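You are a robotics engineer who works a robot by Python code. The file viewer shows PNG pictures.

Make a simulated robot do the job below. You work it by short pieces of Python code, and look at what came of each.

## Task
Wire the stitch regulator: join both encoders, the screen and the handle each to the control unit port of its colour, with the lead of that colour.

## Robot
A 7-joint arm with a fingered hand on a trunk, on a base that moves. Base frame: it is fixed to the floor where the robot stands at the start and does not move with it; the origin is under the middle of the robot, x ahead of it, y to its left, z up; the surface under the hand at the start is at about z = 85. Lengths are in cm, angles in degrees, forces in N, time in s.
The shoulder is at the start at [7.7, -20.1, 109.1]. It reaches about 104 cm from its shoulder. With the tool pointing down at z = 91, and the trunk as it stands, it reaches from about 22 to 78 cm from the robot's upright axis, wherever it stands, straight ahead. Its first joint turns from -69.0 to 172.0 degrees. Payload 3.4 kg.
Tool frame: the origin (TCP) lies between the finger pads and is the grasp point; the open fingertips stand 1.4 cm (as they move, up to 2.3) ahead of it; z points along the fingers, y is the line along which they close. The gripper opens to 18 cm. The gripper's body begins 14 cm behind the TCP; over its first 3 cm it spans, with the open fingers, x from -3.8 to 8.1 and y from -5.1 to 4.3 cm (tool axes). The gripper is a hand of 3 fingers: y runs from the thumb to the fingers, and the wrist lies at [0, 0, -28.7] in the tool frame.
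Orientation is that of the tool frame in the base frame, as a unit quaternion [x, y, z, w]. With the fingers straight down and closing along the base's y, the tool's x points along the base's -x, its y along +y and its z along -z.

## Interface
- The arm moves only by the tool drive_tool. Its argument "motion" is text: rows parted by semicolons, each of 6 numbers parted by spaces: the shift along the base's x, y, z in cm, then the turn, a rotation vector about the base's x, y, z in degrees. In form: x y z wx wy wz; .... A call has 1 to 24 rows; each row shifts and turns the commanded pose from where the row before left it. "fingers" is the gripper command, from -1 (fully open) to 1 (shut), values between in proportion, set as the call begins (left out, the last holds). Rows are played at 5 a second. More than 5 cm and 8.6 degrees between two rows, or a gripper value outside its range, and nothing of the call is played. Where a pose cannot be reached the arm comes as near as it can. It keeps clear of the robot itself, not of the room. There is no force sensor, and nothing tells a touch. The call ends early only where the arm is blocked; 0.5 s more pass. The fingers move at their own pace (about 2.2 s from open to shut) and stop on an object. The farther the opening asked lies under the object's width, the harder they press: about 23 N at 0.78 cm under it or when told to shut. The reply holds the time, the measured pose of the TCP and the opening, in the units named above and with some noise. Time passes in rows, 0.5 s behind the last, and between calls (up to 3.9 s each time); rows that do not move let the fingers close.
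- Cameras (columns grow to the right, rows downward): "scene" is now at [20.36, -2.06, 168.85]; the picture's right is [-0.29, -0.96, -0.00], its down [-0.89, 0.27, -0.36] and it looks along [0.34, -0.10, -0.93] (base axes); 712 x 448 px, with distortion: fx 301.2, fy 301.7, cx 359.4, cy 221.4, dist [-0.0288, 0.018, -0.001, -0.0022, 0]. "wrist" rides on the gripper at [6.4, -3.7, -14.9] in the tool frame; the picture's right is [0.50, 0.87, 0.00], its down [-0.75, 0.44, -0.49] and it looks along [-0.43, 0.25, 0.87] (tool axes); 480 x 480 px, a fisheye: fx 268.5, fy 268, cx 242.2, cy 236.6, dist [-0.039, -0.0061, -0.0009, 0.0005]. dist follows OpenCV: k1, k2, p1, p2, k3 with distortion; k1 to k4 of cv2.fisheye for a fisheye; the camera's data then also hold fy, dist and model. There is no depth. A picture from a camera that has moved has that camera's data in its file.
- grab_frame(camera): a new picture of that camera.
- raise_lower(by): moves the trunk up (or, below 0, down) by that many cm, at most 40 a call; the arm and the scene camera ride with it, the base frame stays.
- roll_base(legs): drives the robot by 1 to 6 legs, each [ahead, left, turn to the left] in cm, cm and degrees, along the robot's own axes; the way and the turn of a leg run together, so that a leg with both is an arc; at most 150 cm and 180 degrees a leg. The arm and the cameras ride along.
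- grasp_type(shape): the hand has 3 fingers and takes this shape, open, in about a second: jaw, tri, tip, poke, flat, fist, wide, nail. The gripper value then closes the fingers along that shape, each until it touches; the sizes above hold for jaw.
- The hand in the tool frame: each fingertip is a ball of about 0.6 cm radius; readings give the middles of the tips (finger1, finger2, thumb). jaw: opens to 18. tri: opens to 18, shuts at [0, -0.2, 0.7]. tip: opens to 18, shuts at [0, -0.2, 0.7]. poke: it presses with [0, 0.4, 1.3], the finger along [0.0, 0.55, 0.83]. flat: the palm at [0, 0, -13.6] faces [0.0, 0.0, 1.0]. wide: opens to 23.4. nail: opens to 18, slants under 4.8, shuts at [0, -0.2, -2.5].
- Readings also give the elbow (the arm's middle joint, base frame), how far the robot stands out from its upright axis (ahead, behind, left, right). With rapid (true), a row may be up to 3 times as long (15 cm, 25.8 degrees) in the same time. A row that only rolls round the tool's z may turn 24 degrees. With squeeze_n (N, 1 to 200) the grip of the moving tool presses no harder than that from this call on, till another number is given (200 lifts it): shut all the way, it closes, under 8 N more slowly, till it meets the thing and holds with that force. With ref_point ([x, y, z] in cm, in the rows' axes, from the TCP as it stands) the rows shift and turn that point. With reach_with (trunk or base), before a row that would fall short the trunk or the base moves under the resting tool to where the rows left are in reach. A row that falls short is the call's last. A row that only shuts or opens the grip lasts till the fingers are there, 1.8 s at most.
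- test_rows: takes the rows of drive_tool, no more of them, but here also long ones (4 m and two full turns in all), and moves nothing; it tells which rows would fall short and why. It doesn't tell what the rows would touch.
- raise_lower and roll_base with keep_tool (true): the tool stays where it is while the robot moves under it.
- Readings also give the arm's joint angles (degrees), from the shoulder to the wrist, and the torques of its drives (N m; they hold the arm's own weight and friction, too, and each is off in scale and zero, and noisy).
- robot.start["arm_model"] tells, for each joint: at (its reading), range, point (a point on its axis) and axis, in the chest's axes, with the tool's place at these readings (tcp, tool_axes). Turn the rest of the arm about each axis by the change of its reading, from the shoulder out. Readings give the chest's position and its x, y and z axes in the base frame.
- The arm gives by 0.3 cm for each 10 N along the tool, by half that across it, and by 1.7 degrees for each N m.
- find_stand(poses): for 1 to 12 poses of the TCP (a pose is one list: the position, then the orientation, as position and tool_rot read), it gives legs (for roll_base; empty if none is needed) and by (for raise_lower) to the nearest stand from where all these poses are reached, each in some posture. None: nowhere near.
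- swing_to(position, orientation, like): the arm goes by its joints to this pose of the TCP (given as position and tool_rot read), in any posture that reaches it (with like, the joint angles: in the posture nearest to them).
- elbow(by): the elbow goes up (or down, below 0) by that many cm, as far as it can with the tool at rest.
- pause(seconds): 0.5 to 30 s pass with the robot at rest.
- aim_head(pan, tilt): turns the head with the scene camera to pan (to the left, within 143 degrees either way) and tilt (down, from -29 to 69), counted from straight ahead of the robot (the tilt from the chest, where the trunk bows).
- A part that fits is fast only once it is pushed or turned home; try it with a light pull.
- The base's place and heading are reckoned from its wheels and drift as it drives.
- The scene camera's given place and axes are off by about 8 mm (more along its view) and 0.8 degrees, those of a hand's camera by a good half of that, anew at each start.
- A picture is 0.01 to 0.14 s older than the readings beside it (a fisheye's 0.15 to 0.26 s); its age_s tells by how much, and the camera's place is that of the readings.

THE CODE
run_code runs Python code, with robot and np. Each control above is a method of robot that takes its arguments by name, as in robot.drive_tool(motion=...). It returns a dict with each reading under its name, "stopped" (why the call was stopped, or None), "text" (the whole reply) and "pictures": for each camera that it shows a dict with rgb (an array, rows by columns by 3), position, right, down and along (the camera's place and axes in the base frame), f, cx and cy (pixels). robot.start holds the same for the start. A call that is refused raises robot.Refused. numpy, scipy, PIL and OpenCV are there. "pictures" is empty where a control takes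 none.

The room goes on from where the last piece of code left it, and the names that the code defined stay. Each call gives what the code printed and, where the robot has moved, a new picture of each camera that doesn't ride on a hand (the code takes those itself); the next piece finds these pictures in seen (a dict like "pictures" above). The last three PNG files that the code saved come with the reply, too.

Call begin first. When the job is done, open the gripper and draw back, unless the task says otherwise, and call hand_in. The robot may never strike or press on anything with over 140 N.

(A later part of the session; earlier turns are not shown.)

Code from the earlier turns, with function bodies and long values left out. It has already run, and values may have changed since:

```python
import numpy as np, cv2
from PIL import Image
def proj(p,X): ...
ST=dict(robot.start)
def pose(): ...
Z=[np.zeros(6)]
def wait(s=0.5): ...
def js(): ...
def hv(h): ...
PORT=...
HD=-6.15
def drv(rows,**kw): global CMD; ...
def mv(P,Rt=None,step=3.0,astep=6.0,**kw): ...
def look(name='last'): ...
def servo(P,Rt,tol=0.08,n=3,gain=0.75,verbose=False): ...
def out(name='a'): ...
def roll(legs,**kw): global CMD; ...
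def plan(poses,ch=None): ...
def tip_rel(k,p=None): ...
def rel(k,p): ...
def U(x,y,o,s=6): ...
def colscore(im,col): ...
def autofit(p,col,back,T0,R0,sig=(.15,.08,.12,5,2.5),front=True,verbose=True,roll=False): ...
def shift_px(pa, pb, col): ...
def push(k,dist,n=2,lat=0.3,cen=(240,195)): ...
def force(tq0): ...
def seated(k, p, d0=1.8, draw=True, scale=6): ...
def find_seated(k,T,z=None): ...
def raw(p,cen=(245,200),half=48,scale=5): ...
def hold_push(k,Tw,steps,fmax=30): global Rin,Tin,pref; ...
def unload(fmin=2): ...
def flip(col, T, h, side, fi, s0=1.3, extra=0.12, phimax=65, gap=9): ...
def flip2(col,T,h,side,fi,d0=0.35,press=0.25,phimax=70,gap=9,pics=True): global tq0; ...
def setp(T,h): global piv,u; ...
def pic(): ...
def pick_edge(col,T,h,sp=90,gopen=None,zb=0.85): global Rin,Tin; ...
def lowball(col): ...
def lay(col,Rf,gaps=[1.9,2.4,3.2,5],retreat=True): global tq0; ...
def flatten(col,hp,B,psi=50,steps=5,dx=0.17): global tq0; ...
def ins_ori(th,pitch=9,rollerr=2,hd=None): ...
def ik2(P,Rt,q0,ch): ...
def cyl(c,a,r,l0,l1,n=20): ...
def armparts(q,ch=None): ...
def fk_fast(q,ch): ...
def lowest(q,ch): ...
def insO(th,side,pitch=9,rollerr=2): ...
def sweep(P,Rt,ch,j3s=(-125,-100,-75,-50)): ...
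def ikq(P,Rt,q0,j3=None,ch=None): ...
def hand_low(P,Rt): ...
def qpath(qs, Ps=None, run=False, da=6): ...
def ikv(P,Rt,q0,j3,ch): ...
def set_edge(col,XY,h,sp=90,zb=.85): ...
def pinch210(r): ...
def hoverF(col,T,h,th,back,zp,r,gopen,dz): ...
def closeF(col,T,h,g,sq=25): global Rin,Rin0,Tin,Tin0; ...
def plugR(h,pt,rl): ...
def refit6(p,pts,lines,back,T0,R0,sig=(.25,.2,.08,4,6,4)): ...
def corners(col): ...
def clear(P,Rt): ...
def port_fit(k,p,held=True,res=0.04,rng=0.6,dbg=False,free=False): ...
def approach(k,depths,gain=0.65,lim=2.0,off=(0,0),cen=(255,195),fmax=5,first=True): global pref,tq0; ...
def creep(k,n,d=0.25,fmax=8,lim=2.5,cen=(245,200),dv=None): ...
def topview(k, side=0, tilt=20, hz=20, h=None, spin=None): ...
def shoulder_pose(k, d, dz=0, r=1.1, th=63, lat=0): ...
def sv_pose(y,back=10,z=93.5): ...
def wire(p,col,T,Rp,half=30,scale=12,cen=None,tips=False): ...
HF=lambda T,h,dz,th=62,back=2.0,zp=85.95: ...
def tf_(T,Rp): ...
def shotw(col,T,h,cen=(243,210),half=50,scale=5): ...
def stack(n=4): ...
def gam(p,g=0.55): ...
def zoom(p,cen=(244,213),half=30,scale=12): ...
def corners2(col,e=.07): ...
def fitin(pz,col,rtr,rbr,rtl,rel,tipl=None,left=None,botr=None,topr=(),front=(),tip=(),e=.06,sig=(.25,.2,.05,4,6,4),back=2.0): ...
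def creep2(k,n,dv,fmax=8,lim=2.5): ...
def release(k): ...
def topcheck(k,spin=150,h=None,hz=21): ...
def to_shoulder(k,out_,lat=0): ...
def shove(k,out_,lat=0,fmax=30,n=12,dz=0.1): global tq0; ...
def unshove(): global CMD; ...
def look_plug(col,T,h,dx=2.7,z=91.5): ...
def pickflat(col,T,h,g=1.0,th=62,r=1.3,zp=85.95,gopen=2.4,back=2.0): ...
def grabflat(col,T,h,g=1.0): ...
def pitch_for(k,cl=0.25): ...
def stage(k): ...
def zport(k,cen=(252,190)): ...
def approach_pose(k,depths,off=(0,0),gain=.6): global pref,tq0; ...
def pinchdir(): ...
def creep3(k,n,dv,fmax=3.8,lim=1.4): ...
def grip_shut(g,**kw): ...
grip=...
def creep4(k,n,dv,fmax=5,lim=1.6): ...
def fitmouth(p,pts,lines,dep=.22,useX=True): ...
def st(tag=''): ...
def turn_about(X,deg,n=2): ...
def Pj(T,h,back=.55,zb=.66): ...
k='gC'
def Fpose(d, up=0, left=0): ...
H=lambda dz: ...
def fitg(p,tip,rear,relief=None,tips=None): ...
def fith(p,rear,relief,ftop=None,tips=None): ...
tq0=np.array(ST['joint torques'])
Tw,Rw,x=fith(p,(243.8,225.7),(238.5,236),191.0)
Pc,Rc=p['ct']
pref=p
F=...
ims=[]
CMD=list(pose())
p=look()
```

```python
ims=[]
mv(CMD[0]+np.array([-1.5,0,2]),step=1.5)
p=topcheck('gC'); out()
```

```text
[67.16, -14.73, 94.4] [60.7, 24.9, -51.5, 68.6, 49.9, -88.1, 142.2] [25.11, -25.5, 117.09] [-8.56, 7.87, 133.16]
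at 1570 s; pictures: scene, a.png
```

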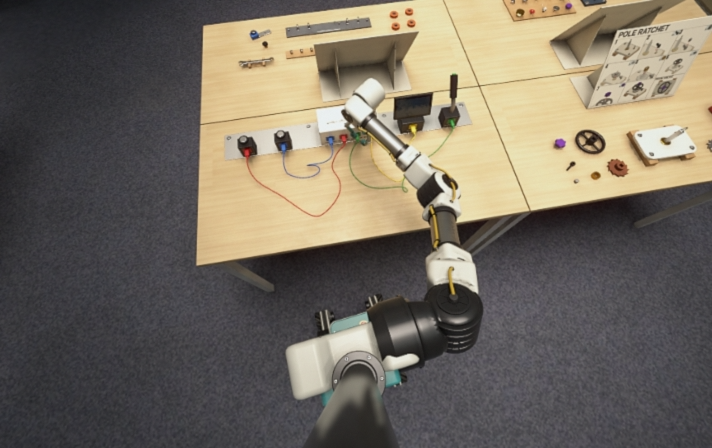

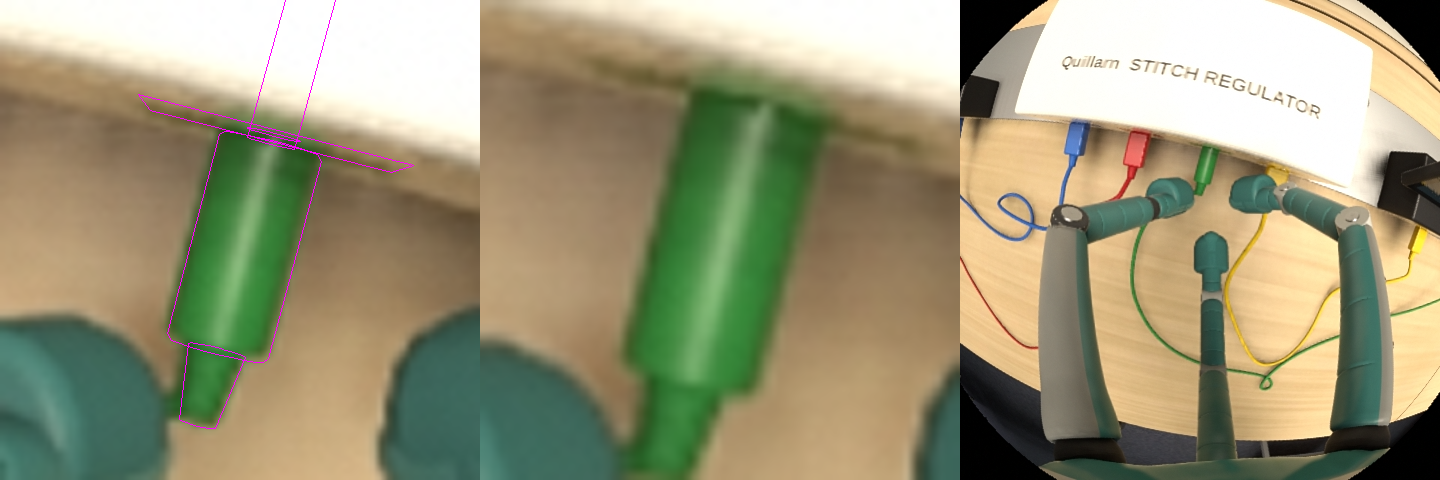

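```python
ims=[]
def topshot(k,back=0.3,hz=22,cenk=None):
    Pv,Rv=topview(k,tilt=14,hz=hz,spin=150,h=HD+15,side=0); Pv=Pv-hv(HD)*back
    mv(np.r_[CMD[0][:2]-[3,0],max(CMD[0][2],99)],step=2.5); mv(Pv+[-3,0,4],Rv,step=3,astep=7); mv(Pv,Rv,step=2); servo(Pv,Rv,n=1); wait(.7); p=look(); js()
    c=np.round(proj(p,PORT[k]-hv(HD)*1.5)[0]).astype(int); raw(p,cen=c,half=36,scale=6); return p
for kk in ['rC','bC']:
    p=topshot(kk,hz=21)
plan([topview('bE',tilt=14,hz=22,spin=150,h=HD+15),topview('rE',tilt=14,hz=22,spin=150,h=HD+15)])
ims.append(p['rgb'].copy()); out()
```

```text
[67.88, -9.29, 93.94] [62.0, 19.9, -54.0, 66.3, 48.7, -87.6, 145.8] [26.65, -22.23, 117.35] [-8.64, 7.83, 133.12]
[68.23, -3.87, 94.03] [63.3, 14.2, -55.4, 62.8, 46.9, -87.5, 148.4] [27.47, -18.62, 117.72] [-8.61, 7.69, 133.09]
[70.9 15.6 95.1] [  83.  -15. -101.   21.   89.  -66.  150.] 0.35 1.5 [ 28.83   1.17 127.79]
[72.5 30.4 95.1] [  82.  -23. -106.   23.   85.  -55.  162.] 3.31 12.4 [ 26.65   5.77 127.07]
at 1580 s; pictures: scene, a.png
```

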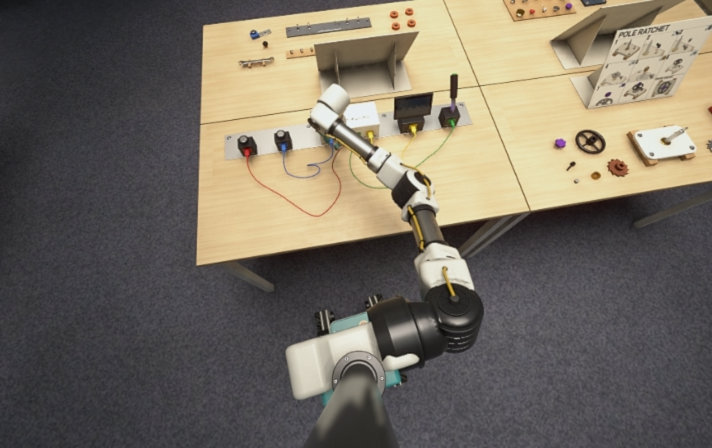

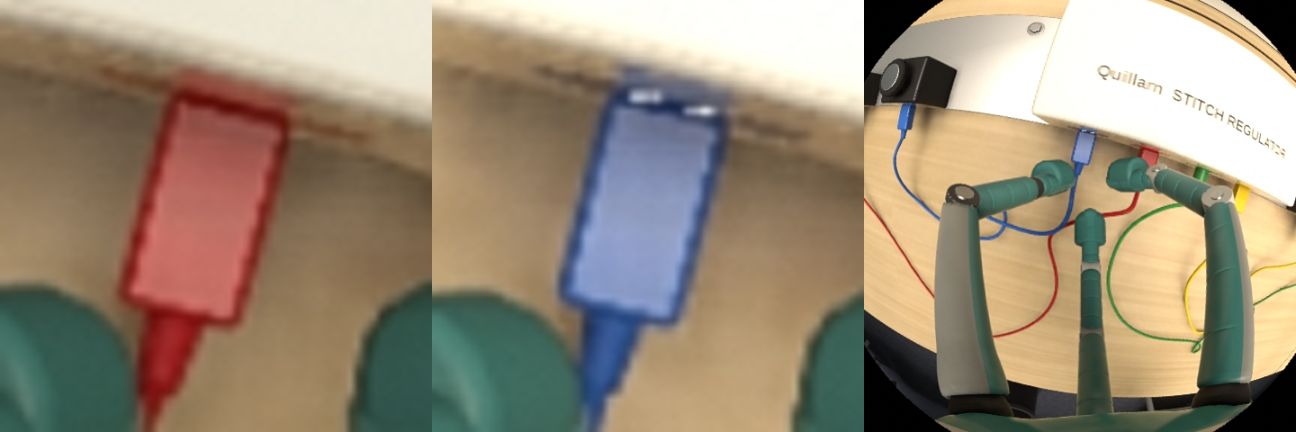

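```python
ims=[]
mv(CMD[0]+[-8,-4,7],step=2.5); roll([[0,27,0]]); wait(1.2); CMD=list(pose())
plan([topview('bE',tilt=14,hz=22,spin=150,h=HD+15),topview('rE',tilt=14,hz=22,spin=150,h=HD+15)])
for kk in ['bE','rE']:
    p=topshot(kk,back=.8,hz=23); ims.append(cv2.resize(p['rgb'],(432,432)))
out()
```

```text
[-9.1, 34.72, -0.5]
[60.27, 18.15, 101.04] [59.1, 26.5, -50.7, 91.5, 50.8, -101.4, 157.8] [24.2, -0.75, 116.53] [-8.57, 33.85, 133.2]
[70.9 15.6 95.1] [ 68.  16. -57.  52.  53. -83. 138.] 0.0 0.0 [ 28.19   6.58 120.61]
[72.5 30.4 95.1] [ 78.  -1. -76.  32.  66. -74. 144.] 0.0 0.0 [ 30.4   18.95 125.54]
[70.06, 15.59, 96.16] [66.0, 17.3, -53.5, 58.7, 49.6, -87.1, 141.1] [27.77, 5.2, 119.26] [-8.53, 34.26, 133.03]
[71.6, 30.53, 95.97] [71.6, -0.4, -58.7, 41.7, 47.6, -82.4, 146.2] [29.87, 17.47, 122.06] [-8.48, 34.49, 133.08]
at 1598 s; pictures: scene, a.png
```

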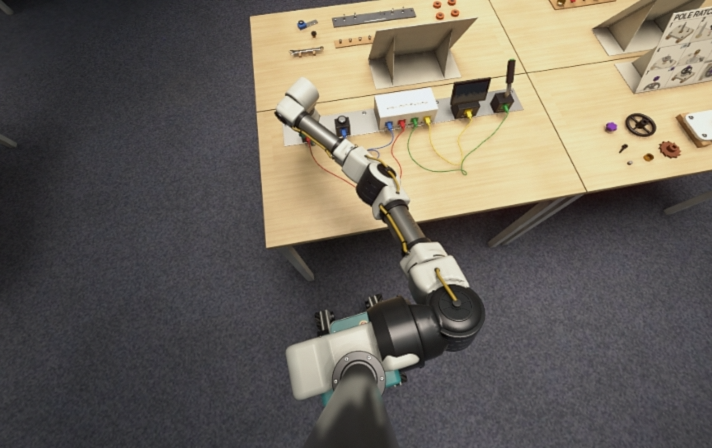

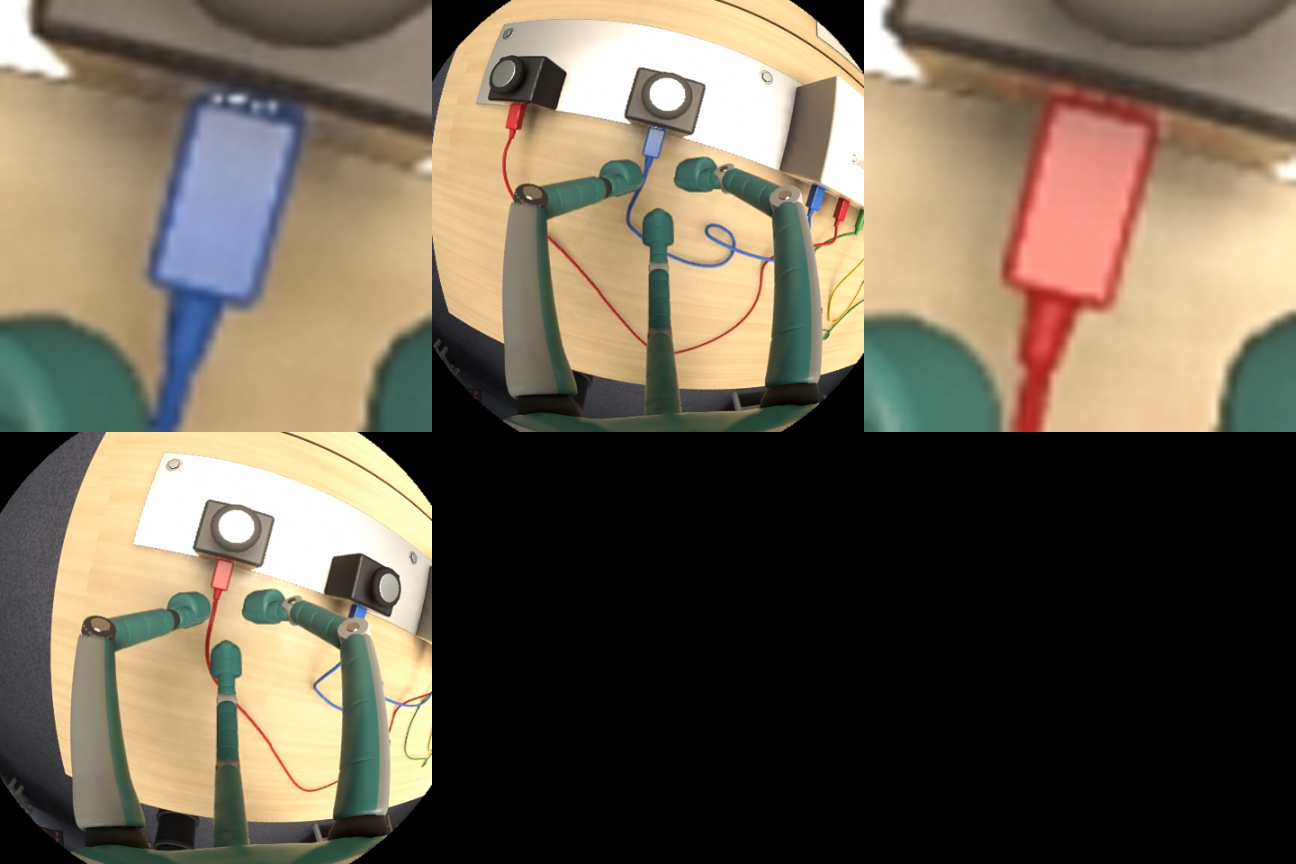

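```python
ims=[]
mv(CMD[0]+[-6,0,6],step=2.5); mv(np.array([56,14,103]),step=3); js()
roll([[0,-58,0]]); wait(1.2); CMD=list(pose())
p=look(); ims.append(cv2.resize(p['rgb'],(720,720))); out()
plan([(topview(kk,tilt=14,hz=22,spin=150,h=HD+15)[0]-hv(HD)*4.5,topview(kk,tilt=14,hz=22,spin=150,h=HD+15)[1]) for kk in ['yS','gH']])
```

```text
[55.87, 13.46, 102.7] [54.1, 33.8, -44.2, 102.6, 53.2, -105.7, 157.4] [20.68, -5.44, 115.64] [-8.61, 34.19, 133.07]
[-10.07, -24.58, -0.2]
[55.35, -45.78, 102.92] [54.2, 33.8, -44.2, 102.6, 53.2, -105.8, 157.4] [20.06, -64.34, 115.39] [-9.3, -24.97, 133.08]
[ 60.6 -38.4  95.3] [ 55.  22. -52.  85.  46. -95. 155.] 0.0 0.0 [ 23.1  -57.43 113.78]
[ 58.7 -55.1  95.2] [ 56.  42. -54.  89.  58. -87. 147.] 0.0 0.0 [ 17.85 -69.16 117.58]
at 1608 s; pictures: scene, a.png
```

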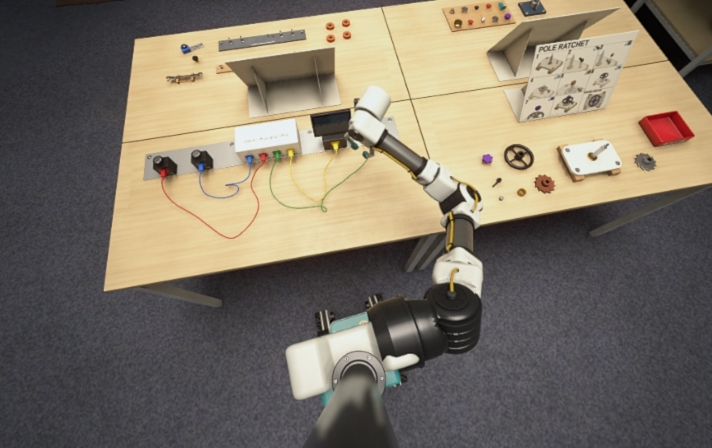

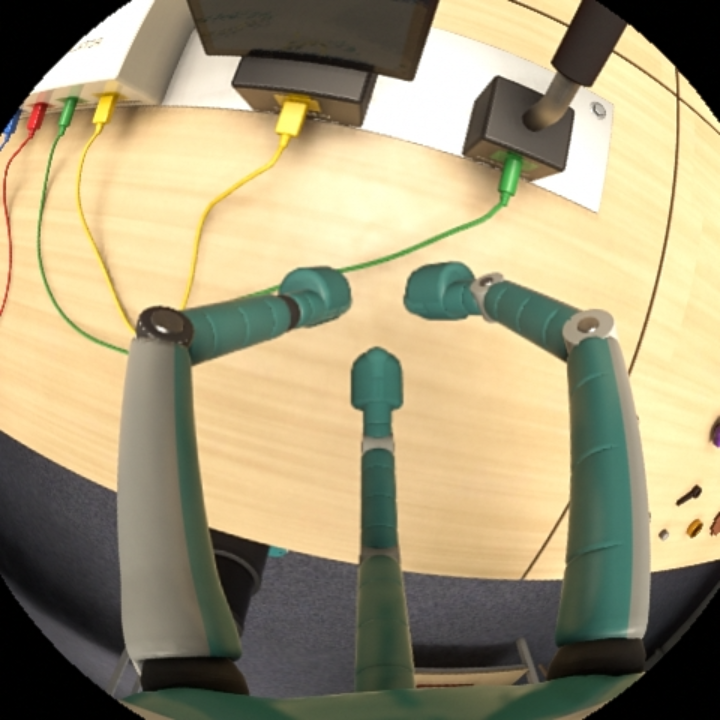

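```python
ims=[]
for kk in ['yS','gH']:
    Pv,Rv=topview(kk,tilt=14,hz=21,spin=150,h=HD+15); Pv=Pv-hv(HD)*4.0
    mv(Pv+[-5,0,2],Rv,step=3); mv(Pv,Rv,step=1.5); wait(.8); p=look(); js()
    c=np.round(proj(p,PORT[kk]-hv(HD)*1.5)[0]).astype(int); raw(p,cen=c,half=36,scale=6); ims.append(cv2.resize(p['rgb'],(432,432)))
    mv(Pv+[-5,0,2],Rv,step=2)
ims=[ims[0],ims[2],ims[1],ims[3]]
Image.fromarray(np.vstack([np.hstack(ims[:2]),np.hstack(ims[2:])])).save('a.png')
```

```text
[60.81, -38.68, 94.18] [54.6, 22.6, -51.9, 84.9, 45.3, -94.7, 155.1] [22.78, -57.39, 113.24] [-9.18, -24.99, 133.15]
[59.0, -55.3, 94.08] [50.0, 38.1, -44.3, 88.4, 51.6, -91.8, 143.3] [17.6, -66.89, 114.36] [-9.3, -25.1, 133.1]
at 1618 s; pictures: scene, a.png
```

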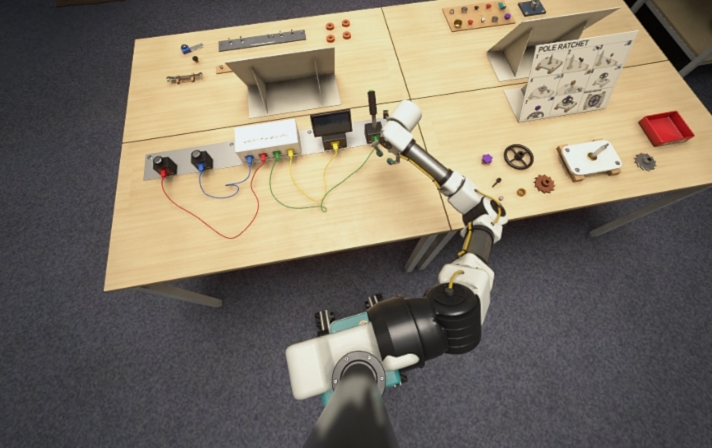

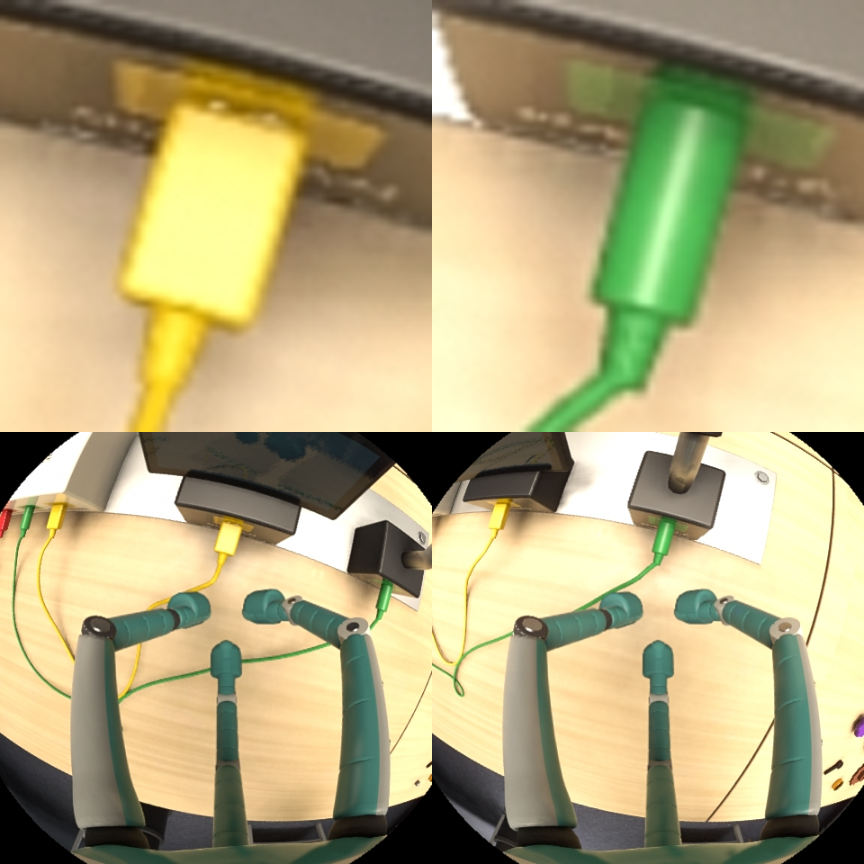

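```python
ims=[]
mv(CMD[0]+[-3,0,10],step=2.5); drv(Z,fingers=-1,squeeze_n=200)
roll([[-12,0,0]]); wait(2); CMD=list(pose())
ps=robot.grab_frame(camera='scene')['pictures']['scene']
Image.fromarray(cv2.resize(ps['rgb'],None,fx=2,fy=2,interpolation=cv2.INTER_CUBIC)).save('a.png')
Image.fromarray(cv2.resize(robot.start['pictures']['scene']['rgb'],None,fx=2,fy=2,interpolation=cv2.INTER_CUBIC)).save('b.png')
print(ST['finger_gap'],pose()[0])
```

```text
[-21.96, -24.58, -0.8]
[38.92, -55.55, 106.33] [51.0, 45.8, -36.2, 109.6, 61.1, -107.5, 153.0] [2.63, -71.22, 117.53] [-21.49, -24.94, 133.15]
18.0 [ 38.93 -55.55 106.32]
at 1625 s; pictures: scene, a.png, b.png
```

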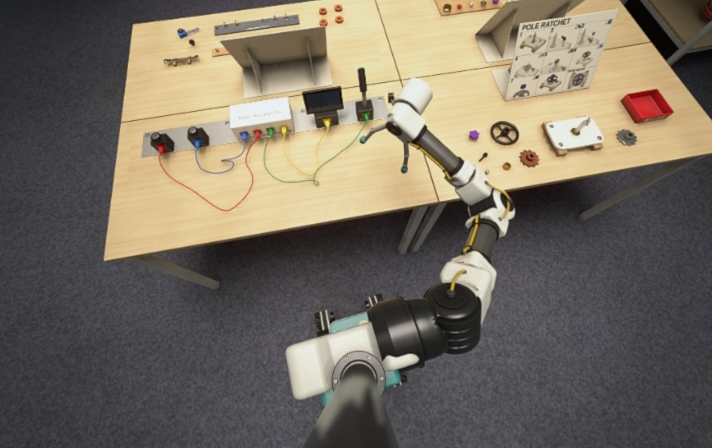

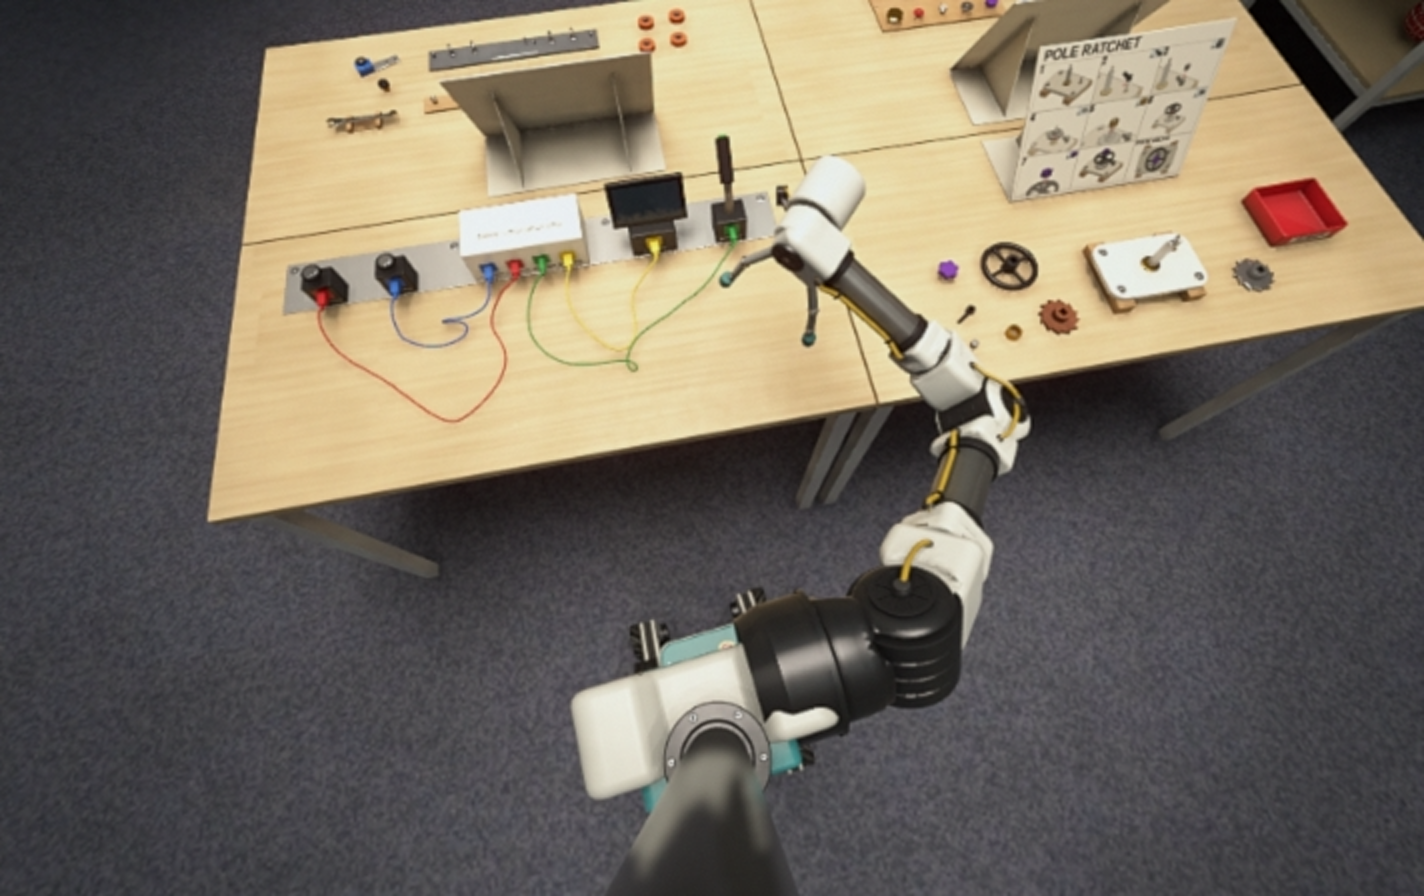

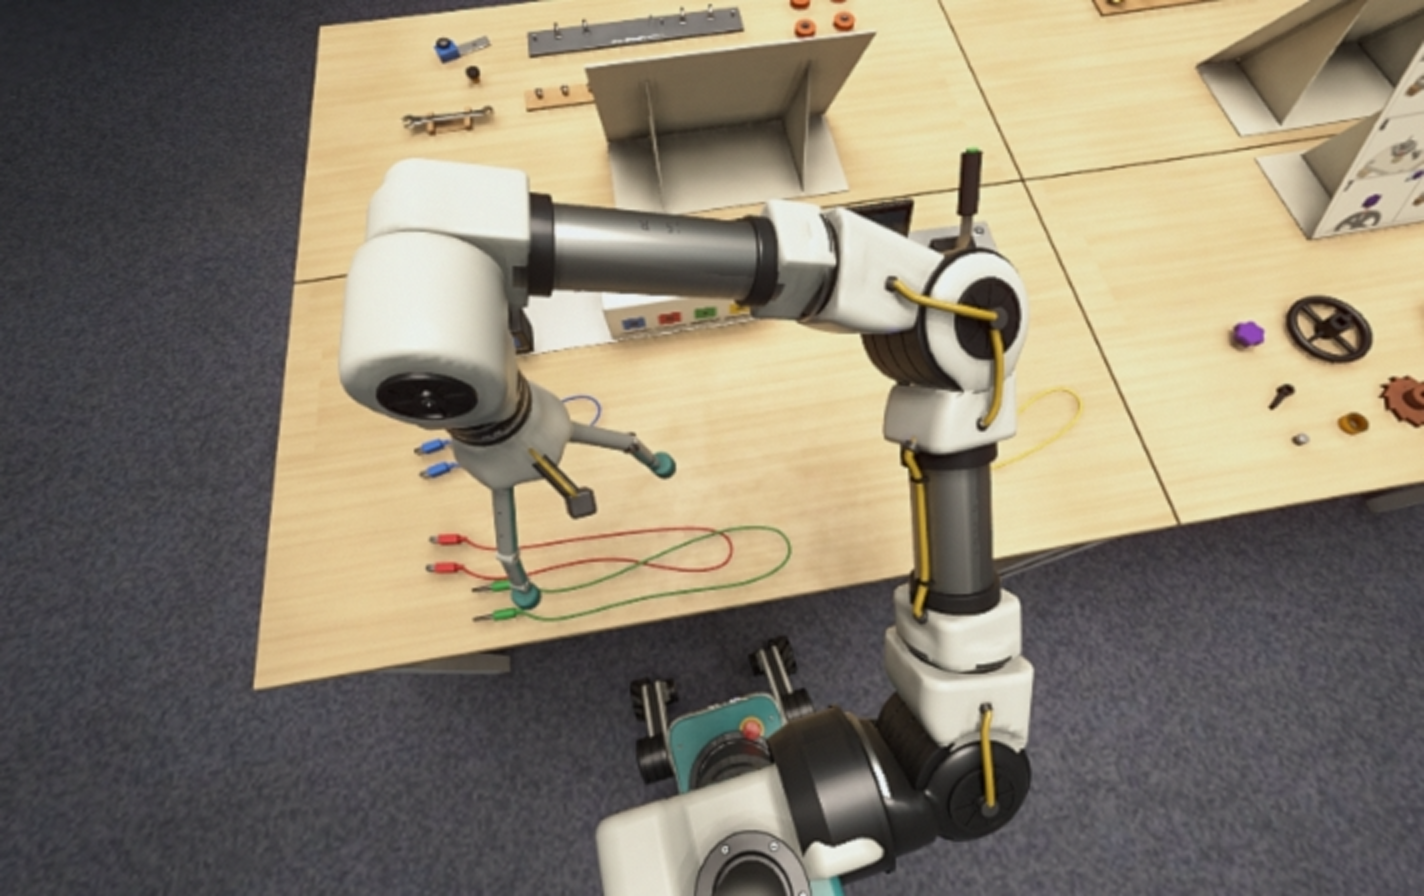

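Request:
hand_in()

```text
Handed in.
```

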